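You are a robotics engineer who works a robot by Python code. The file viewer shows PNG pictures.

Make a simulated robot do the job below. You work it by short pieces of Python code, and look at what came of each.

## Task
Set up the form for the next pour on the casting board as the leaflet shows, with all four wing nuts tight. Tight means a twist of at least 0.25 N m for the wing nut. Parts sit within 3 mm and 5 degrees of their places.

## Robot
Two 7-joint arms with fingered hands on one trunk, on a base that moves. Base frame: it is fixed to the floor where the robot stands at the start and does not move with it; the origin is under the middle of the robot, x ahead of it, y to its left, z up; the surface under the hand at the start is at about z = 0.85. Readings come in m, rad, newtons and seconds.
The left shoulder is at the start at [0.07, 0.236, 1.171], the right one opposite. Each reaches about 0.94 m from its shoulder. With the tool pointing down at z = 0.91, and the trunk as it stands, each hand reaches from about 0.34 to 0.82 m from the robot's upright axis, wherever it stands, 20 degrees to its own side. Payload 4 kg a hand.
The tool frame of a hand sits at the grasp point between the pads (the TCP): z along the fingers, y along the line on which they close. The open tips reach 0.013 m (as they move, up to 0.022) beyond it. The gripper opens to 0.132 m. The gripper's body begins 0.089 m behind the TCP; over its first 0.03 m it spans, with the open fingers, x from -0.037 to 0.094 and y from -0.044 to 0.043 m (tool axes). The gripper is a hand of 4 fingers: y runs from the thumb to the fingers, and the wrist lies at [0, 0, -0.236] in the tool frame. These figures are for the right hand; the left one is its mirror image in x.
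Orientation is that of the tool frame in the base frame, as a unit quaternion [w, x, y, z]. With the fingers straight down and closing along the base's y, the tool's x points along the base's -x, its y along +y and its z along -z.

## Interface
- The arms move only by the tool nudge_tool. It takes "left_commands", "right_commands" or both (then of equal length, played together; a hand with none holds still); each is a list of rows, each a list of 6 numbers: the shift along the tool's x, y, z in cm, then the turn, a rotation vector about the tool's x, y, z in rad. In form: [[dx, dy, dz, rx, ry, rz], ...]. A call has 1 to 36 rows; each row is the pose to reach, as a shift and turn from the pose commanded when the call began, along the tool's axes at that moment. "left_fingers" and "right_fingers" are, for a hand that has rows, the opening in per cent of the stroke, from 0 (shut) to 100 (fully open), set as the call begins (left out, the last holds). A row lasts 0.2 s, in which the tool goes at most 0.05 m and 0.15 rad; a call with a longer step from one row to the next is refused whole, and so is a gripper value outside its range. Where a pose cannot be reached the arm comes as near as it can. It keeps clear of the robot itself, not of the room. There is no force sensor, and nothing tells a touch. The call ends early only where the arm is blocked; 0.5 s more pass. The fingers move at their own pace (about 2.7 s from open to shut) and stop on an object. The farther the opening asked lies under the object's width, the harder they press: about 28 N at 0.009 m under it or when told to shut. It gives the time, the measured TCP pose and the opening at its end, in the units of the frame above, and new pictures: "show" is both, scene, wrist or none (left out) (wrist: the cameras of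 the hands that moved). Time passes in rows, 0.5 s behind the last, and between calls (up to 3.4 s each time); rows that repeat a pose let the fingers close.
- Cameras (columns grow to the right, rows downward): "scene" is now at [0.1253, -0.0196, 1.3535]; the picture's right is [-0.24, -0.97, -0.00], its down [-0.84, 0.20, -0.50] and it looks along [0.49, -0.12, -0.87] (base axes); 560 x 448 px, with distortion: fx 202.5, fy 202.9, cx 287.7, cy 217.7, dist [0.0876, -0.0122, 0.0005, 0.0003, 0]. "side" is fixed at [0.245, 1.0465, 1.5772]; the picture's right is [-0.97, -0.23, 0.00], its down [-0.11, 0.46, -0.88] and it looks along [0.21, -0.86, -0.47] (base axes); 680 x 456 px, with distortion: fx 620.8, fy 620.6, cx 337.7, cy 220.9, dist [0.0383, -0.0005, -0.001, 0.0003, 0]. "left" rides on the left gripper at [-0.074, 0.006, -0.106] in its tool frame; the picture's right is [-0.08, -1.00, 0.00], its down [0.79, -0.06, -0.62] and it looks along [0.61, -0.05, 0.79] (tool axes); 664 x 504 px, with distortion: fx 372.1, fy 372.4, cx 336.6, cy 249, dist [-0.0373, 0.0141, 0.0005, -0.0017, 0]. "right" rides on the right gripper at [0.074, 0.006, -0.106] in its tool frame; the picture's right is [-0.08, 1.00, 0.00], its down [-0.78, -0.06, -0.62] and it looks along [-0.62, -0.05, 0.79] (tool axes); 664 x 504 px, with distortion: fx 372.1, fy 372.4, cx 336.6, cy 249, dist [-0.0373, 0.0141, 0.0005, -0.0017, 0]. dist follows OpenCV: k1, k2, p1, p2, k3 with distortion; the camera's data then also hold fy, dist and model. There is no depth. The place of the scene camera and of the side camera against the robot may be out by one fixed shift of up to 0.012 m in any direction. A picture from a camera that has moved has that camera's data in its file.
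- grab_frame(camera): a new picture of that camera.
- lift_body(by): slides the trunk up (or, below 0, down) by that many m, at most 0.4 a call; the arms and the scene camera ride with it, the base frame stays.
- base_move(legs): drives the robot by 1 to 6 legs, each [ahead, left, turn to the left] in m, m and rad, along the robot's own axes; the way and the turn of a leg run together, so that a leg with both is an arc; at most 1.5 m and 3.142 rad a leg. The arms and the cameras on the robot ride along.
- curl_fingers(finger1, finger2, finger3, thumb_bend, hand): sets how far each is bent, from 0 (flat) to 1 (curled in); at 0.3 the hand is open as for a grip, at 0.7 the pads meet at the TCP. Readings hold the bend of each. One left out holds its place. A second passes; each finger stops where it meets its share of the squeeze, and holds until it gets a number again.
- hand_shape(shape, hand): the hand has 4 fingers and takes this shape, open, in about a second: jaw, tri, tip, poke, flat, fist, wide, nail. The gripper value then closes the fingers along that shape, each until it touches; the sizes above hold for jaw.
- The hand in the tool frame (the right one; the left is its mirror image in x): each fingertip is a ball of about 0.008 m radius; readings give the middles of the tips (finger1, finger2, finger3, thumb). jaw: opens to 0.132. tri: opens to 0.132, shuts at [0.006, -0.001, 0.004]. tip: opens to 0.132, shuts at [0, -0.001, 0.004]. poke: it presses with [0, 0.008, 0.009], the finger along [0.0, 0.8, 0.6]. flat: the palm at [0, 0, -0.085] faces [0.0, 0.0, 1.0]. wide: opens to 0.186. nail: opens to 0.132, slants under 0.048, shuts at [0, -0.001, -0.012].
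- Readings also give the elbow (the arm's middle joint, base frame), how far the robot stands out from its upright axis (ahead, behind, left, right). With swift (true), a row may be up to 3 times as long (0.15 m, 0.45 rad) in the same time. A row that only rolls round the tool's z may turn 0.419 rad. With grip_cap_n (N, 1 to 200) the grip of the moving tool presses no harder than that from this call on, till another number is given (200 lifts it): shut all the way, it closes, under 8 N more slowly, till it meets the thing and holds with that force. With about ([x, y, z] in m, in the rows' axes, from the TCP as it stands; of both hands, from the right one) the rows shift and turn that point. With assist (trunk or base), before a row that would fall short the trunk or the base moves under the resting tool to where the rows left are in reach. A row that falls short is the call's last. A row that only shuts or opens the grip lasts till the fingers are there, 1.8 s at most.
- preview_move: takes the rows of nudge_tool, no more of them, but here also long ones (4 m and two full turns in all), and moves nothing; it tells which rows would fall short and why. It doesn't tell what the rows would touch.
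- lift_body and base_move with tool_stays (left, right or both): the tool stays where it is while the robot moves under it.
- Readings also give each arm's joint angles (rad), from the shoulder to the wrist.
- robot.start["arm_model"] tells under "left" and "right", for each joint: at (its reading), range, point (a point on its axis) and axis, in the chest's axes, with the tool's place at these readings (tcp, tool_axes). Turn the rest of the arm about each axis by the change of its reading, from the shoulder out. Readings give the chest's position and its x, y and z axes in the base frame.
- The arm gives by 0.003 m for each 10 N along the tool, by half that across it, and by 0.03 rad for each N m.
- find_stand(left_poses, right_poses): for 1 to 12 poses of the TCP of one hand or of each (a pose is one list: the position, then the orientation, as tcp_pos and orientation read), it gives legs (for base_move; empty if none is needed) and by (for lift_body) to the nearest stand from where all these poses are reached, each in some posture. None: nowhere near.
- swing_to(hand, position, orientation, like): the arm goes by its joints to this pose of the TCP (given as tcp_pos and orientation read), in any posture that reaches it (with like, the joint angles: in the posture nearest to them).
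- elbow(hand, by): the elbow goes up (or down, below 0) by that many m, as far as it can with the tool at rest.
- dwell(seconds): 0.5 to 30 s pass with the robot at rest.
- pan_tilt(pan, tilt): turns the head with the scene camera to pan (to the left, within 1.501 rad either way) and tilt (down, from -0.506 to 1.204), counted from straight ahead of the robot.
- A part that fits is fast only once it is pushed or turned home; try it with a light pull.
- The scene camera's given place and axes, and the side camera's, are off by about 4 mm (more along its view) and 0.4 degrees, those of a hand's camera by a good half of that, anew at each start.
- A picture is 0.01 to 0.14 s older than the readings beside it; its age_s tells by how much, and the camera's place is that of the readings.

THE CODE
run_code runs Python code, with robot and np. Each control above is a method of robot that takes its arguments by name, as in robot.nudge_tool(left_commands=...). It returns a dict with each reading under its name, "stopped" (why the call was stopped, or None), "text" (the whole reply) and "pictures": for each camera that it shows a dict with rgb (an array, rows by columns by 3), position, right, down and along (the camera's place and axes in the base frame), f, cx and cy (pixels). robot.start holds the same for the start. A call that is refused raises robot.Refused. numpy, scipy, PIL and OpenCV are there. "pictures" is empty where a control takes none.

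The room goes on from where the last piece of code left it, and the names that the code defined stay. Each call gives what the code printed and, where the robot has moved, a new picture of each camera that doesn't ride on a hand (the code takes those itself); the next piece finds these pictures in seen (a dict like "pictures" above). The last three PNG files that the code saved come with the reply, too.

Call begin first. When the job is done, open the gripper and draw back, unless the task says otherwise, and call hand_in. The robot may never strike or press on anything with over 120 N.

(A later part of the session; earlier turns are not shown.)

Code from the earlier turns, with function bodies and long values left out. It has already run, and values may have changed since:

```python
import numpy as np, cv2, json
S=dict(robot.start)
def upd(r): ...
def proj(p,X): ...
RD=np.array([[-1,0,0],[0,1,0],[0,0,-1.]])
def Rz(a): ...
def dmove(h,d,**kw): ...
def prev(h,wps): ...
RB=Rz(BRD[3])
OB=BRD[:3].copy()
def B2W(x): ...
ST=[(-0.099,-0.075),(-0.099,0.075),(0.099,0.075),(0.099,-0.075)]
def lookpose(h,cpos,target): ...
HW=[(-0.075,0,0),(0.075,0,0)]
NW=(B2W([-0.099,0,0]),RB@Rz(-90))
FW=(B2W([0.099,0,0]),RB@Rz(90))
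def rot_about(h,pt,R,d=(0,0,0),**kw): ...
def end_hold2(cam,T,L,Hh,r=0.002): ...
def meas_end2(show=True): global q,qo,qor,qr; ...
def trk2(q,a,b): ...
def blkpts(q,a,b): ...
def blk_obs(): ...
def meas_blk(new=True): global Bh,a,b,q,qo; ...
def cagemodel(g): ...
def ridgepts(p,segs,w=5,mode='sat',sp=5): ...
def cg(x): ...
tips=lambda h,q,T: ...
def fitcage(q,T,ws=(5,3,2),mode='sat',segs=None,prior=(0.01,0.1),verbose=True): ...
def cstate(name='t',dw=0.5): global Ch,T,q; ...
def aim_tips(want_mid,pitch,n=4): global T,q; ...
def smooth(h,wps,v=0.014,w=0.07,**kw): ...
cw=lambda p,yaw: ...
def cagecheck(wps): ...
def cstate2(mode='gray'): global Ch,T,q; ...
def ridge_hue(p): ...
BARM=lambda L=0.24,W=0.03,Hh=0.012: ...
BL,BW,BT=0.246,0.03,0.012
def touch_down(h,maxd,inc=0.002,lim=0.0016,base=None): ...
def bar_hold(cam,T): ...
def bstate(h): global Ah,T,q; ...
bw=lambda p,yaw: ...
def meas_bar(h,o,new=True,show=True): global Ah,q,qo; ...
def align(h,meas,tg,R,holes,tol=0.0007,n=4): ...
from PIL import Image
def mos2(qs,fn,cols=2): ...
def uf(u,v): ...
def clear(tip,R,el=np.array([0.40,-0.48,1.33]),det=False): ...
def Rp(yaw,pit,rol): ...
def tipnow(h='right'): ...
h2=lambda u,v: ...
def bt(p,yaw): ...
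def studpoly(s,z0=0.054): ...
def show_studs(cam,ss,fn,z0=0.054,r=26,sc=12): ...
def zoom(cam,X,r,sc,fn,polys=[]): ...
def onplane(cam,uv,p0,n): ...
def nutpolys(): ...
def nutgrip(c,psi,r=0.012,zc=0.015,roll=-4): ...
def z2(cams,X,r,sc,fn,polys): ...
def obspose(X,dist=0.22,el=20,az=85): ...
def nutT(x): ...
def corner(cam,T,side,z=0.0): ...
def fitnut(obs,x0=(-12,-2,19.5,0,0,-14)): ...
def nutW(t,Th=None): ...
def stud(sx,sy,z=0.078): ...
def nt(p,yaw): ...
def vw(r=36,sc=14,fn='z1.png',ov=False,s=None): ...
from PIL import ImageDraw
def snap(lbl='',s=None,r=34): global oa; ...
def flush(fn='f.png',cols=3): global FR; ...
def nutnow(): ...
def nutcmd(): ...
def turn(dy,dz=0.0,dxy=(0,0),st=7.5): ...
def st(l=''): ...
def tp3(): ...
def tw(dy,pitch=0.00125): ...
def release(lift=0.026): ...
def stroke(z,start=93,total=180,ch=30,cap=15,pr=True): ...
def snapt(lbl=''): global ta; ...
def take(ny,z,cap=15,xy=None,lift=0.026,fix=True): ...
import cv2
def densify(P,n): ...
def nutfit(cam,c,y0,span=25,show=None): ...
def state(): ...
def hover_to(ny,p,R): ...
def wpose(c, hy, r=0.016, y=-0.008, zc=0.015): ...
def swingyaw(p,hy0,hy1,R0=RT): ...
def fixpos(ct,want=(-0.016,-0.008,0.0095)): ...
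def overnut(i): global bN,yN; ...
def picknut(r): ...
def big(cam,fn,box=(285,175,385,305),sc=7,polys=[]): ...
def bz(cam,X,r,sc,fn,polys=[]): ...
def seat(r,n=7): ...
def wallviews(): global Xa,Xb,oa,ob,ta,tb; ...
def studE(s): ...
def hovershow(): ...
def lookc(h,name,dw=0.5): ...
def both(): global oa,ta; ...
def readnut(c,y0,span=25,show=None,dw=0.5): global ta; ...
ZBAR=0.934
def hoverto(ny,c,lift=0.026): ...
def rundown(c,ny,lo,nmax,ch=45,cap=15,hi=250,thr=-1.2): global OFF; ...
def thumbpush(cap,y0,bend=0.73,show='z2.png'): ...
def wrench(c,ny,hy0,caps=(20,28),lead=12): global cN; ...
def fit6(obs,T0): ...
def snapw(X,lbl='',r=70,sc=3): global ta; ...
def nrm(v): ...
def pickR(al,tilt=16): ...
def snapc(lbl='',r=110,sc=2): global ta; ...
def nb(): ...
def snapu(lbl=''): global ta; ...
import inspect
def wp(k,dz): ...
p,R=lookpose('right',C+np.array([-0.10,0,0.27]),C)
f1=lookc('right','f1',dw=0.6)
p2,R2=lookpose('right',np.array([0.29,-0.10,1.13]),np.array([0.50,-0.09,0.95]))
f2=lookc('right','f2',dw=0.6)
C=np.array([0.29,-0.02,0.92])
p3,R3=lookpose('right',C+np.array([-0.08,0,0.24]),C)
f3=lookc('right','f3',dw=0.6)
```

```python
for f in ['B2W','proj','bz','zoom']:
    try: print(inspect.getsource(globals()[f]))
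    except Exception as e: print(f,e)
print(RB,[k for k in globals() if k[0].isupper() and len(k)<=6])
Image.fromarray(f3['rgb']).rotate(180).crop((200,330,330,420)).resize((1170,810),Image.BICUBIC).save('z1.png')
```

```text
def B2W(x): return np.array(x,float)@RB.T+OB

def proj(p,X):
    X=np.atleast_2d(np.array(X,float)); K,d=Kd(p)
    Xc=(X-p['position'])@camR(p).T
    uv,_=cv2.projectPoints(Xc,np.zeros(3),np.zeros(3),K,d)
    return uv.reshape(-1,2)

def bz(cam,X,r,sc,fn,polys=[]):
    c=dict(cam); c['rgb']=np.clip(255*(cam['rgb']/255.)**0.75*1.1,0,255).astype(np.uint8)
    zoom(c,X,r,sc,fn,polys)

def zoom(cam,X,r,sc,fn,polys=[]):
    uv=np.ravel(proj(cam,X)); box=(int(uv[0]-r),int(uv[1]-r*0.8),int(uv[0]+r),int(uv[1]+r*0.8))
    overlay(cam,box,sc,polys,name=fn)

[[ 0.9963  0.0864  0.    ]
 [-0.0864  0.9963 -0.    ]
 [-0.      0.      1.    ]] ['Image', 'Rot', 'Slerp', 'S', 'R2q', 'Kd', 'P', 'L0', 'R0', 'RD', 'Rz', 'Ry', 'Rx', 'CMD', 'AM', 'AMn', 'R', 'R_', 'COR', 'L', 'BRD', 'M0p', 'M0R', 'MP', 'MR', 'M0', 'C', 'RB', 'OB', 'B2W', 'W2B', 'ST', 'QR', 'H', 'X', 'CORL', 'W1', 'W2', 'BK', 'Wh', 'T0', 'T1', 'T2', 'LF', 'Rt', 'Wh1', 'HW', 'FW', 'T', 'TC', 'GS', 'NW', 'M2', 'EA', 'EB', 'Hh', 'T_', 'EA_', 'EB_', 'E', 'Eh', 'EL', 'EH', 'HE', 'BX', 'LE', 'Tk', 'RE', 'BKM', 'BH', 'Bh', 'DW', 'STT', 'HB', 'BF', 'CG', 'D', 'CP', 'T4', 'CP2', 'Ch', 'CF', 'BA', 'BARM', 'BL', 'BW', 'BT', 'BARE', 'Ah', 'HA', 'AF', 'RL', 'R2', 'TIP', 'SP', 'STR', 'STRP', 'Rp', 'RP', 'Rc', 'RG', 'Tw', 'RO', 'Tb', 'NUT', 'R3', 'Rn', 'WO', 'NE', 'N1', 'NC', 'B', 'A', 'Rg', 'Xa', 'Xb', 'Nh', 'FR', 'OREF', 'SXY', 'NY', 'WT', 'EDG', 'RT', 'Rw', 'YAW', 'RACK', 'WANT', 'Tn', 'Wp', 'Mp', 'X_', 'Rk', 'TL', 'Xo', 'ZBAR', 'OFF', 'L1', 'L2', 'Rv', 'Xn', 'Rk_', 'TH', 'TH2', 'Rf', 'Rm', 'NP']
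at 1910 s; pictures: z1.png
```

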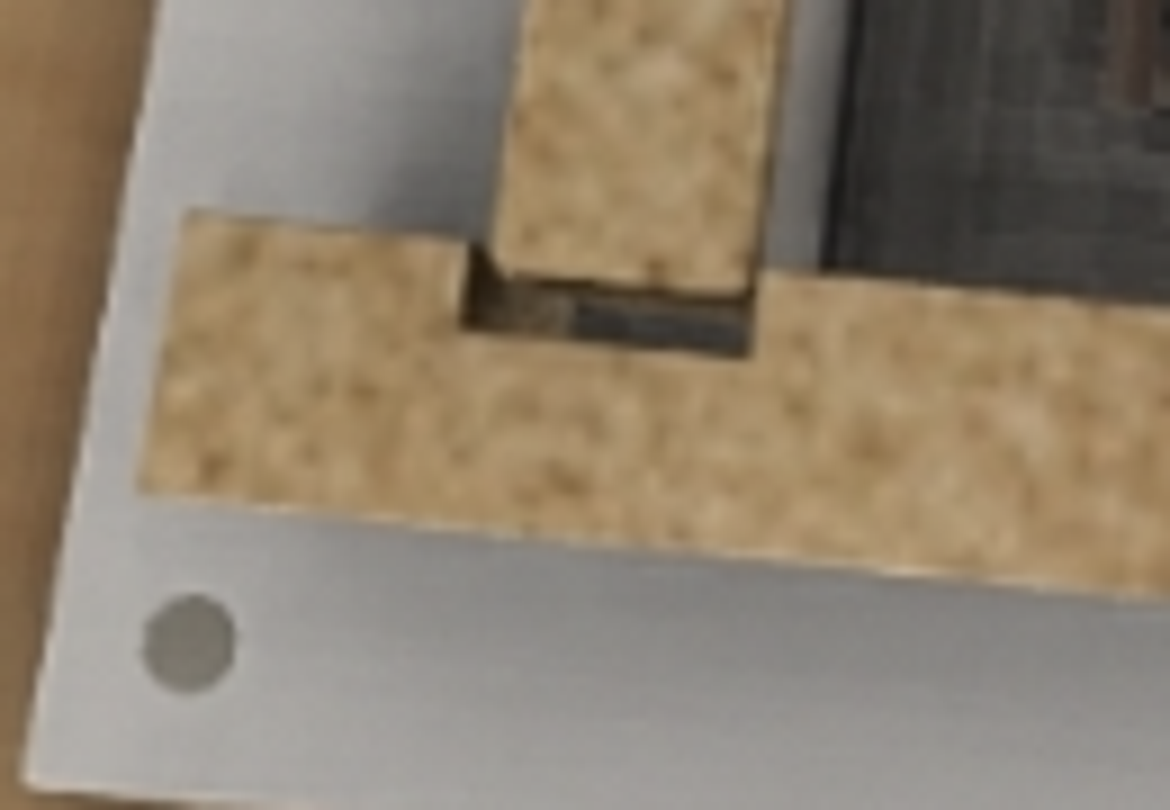

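```python
print(OB,ST,BT,ZBAR,HW,NW,FW)
def rectB(cam,z,xr,yr,sc=4000):
    xs=np.arange(xr[1],xr[0],-1/sc); ys=np.arange(yr[1],yr[0],-1/sc)
    YY,XX=np.meshgrid(ys,xs); Pb=np.stack([XX.ravel(),YY.ravel(),np.zeros(XX.size)],1)
    Pw=B2W(Pb); Pw[:,2]=z
    uv=proj(cam,Pw).astype(np.float32).reshape(XX.shape+(2,))
    im=Image.fromarray(cv2.remap(cam['rgb'],uv[...,0],uv[...,1],cv2.INTER_CUBIC))
    return im,xs,ys
def gridB(im,xs,ys,step=0.01):
    d=ImageDraw.Draw(im)
    for x in np.arange(-0.2,0.2,step):
        if xs[-1]<x<xs[0]:
            v=np.argmin(abs(xs-x)); d.line([(0,v),(14,v)],fill=(255,0,0)); d.text((16,v-5),'%d'%round(x*1000),fill=(255,0,0))
    for y in np.arange(-0.2,0.2,step*2):
        if ys[-1]<y<ys[0]:
            u=np.argmin(abs(ys-y)); d.line([(u,0),(u,14)],fill=(255,0,0)); d.text((u-8,16),'%d'%round(y*1000),fill=(255,0,0))
    return im
for cam,fn in [(f1,'z1.png'),(f3,'z2.png')]:
    im,xs,ys=rectB(cam,0.926,(-0.135,0.135),(-0.185,0.185),3500); im=gridB(im,xs,ys); d=ImageDraw.Draw(im)
    for x in [-0.108,-0.090,0.090,0.108]:
        v=np.argmin(abs(xs-x)); d.line([(0,v),(im.size[0],v)],fill=(0,255,0))
    im.save(fn)
```

```text
[ 0.3024 -0.1466  0.868 ] [(-0.099, -0.075), (-0.099, 0.075), (0.099, 0.075), (0.099, -0.075)] 0.012 0.934 [(-0.075, 0, 0), (0.075, 0, 0)] (array([ 0.2038, -0.1381,  0.868 ]), array([[-0.0864,  0.9963,  0.    ],
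       [-0.9963, -0.0864,  0.    ],
       [ 0.    ,  0.    ,  1.    ]])) (array([ 0.401 , -0.1552,  0.868 ]), array([[ 0.0864, -0.9963,  0.    ],
       [ 0.9963,  0.0864,  0.    ],
       [ 0.    ,  0.    ,  1.    ]]))
at 1910 s; pictures: z1.png, z2.png
```

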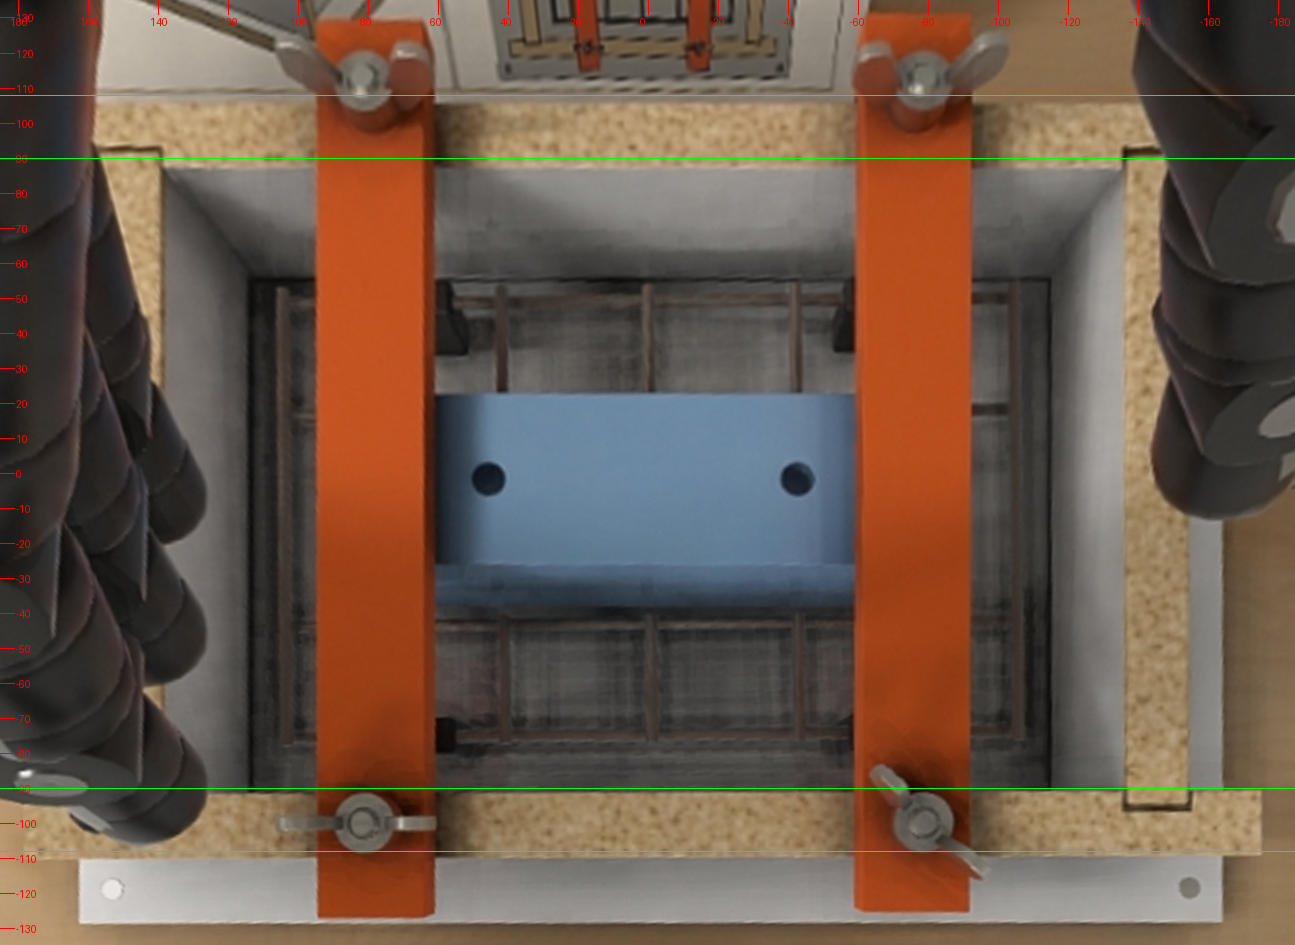

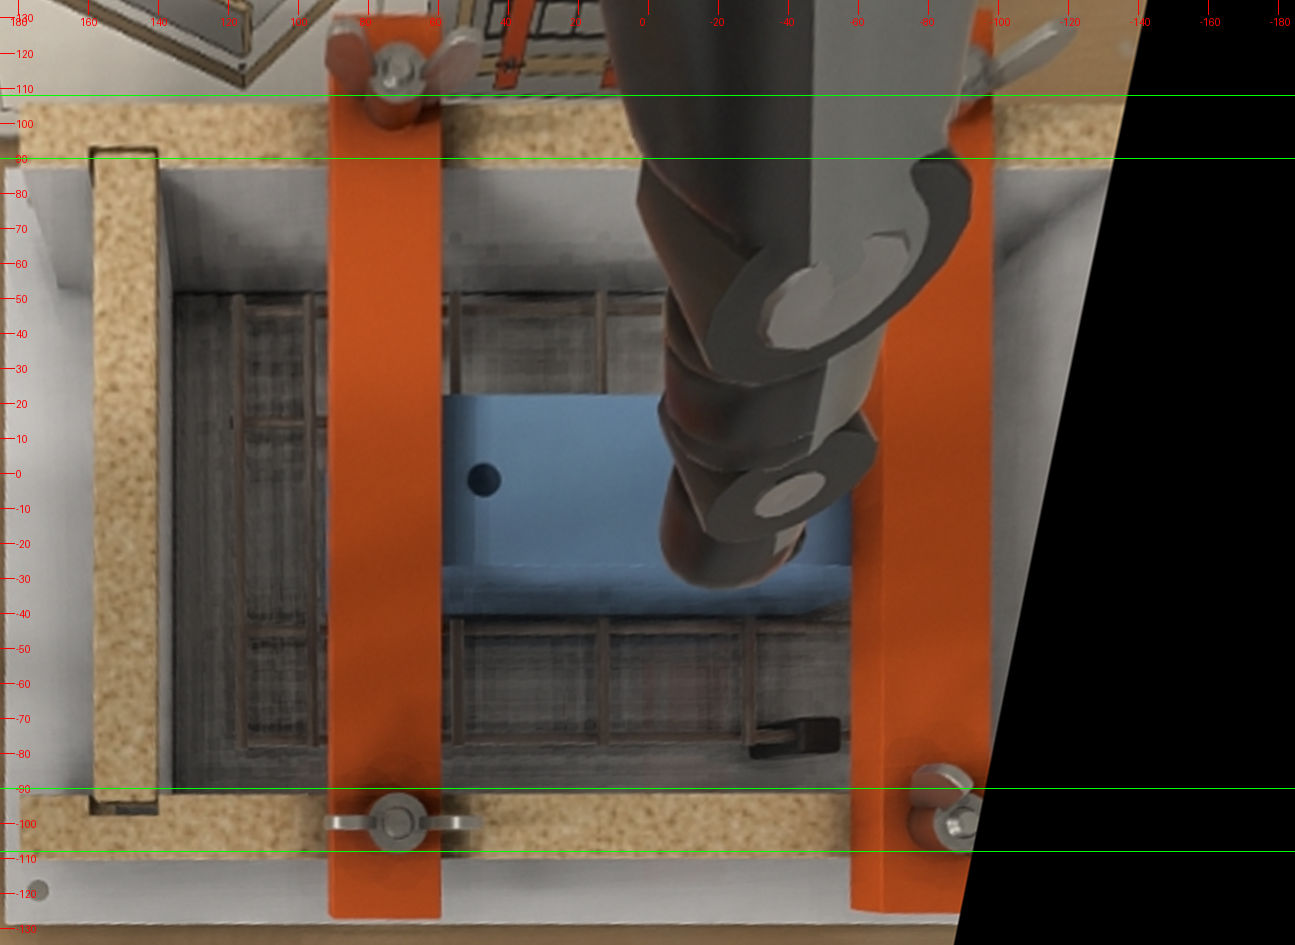

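```python
tgt=(np.array([0.22,-0.33,1.13]),Rz(10)@RD)
prev('right',[(np.array([0.24,-0.10,1.10]),RD),tgt])
smooth('right',[(np.array([0.24,-0.10,1.10]),RD),tgt],v=0.02,w=0.1); print(S['right_elbow'],S['stopped'])
dmove('left',[-0.04,0.0,0.02])
upd(robot.dwell(seconds=2))
sc=robot.grab_frame(camera='scene')['pictures']['scene']
Image.fromarray(sc['rgb']).crop((220,170,520,410)).resize((1200,960),Image.BICUBIC).save('z1.png')
st0=robot.start['pictures']; print(list(st0))
Image.fromarray(st0['side']['rgb']).save('z2.png')
```

```text
every row is in reach
right fingertips at the last pose, as now bent (base frame): [[0.185, -0.262, 1.127], [0.208, -0.258, 1.127], [0.231, -0.254, 1.127], [0.234, -0.406, 1.128]]
right at [0.2202, -0.3293, 1.1317] err [0.2 0.7 1.7] [ 0.11  0.01 -0.24] w 0.1321 t 1914.4
[0.0417, -0.5538, 1.4753] None
left at [0.2134, 0.3137, 1.1366] err [ 1.5 -1.9 -0.4] [ 0.23 -0.09  0.15] w 0.1321 t 1915.3
['scene', 'right', 'left', 'side']
at 1917 s; pictures: scene, side, z1.png, z2.png
```

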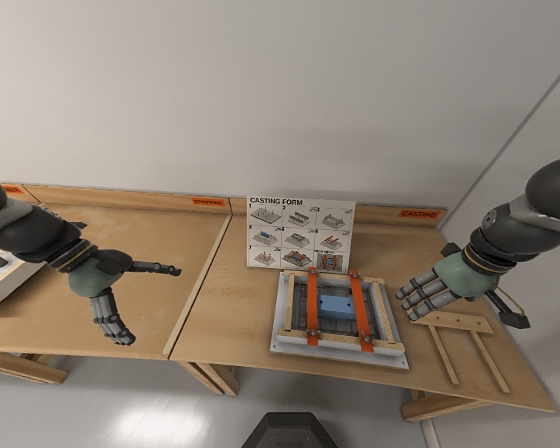

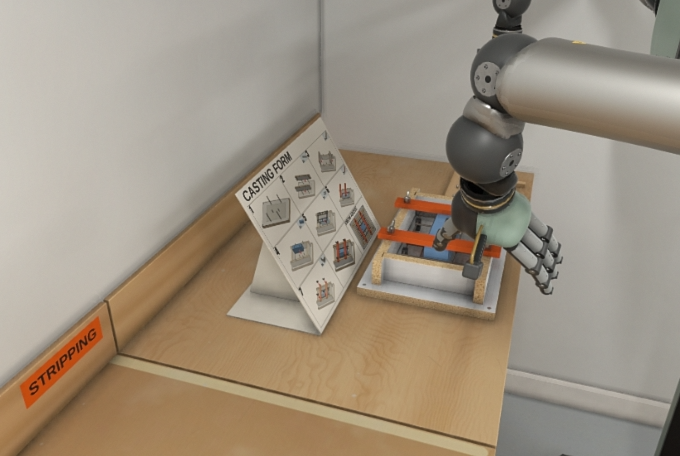

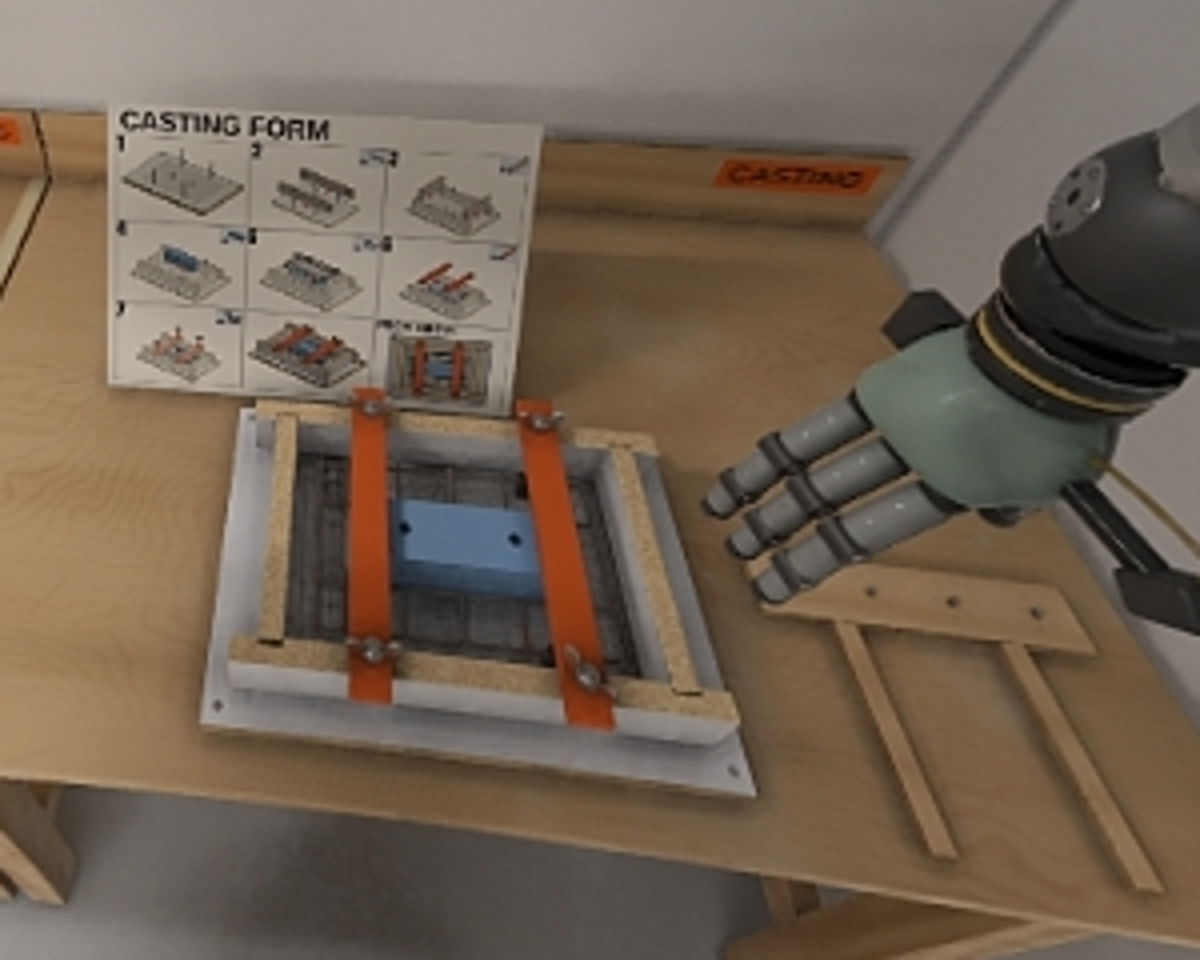

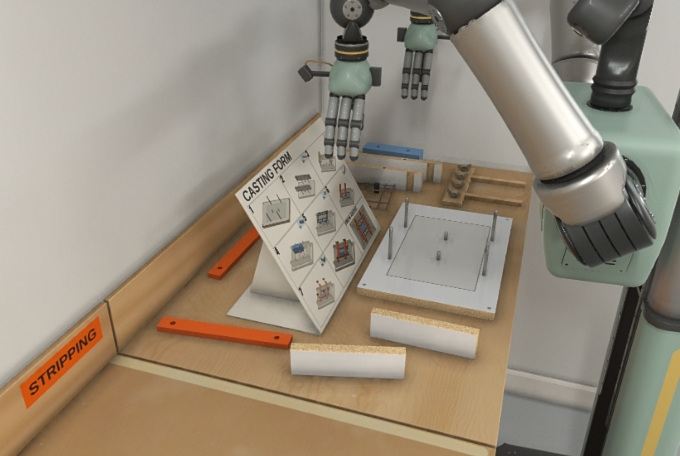

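Request:
hand_in()

```text
Handed in.
```

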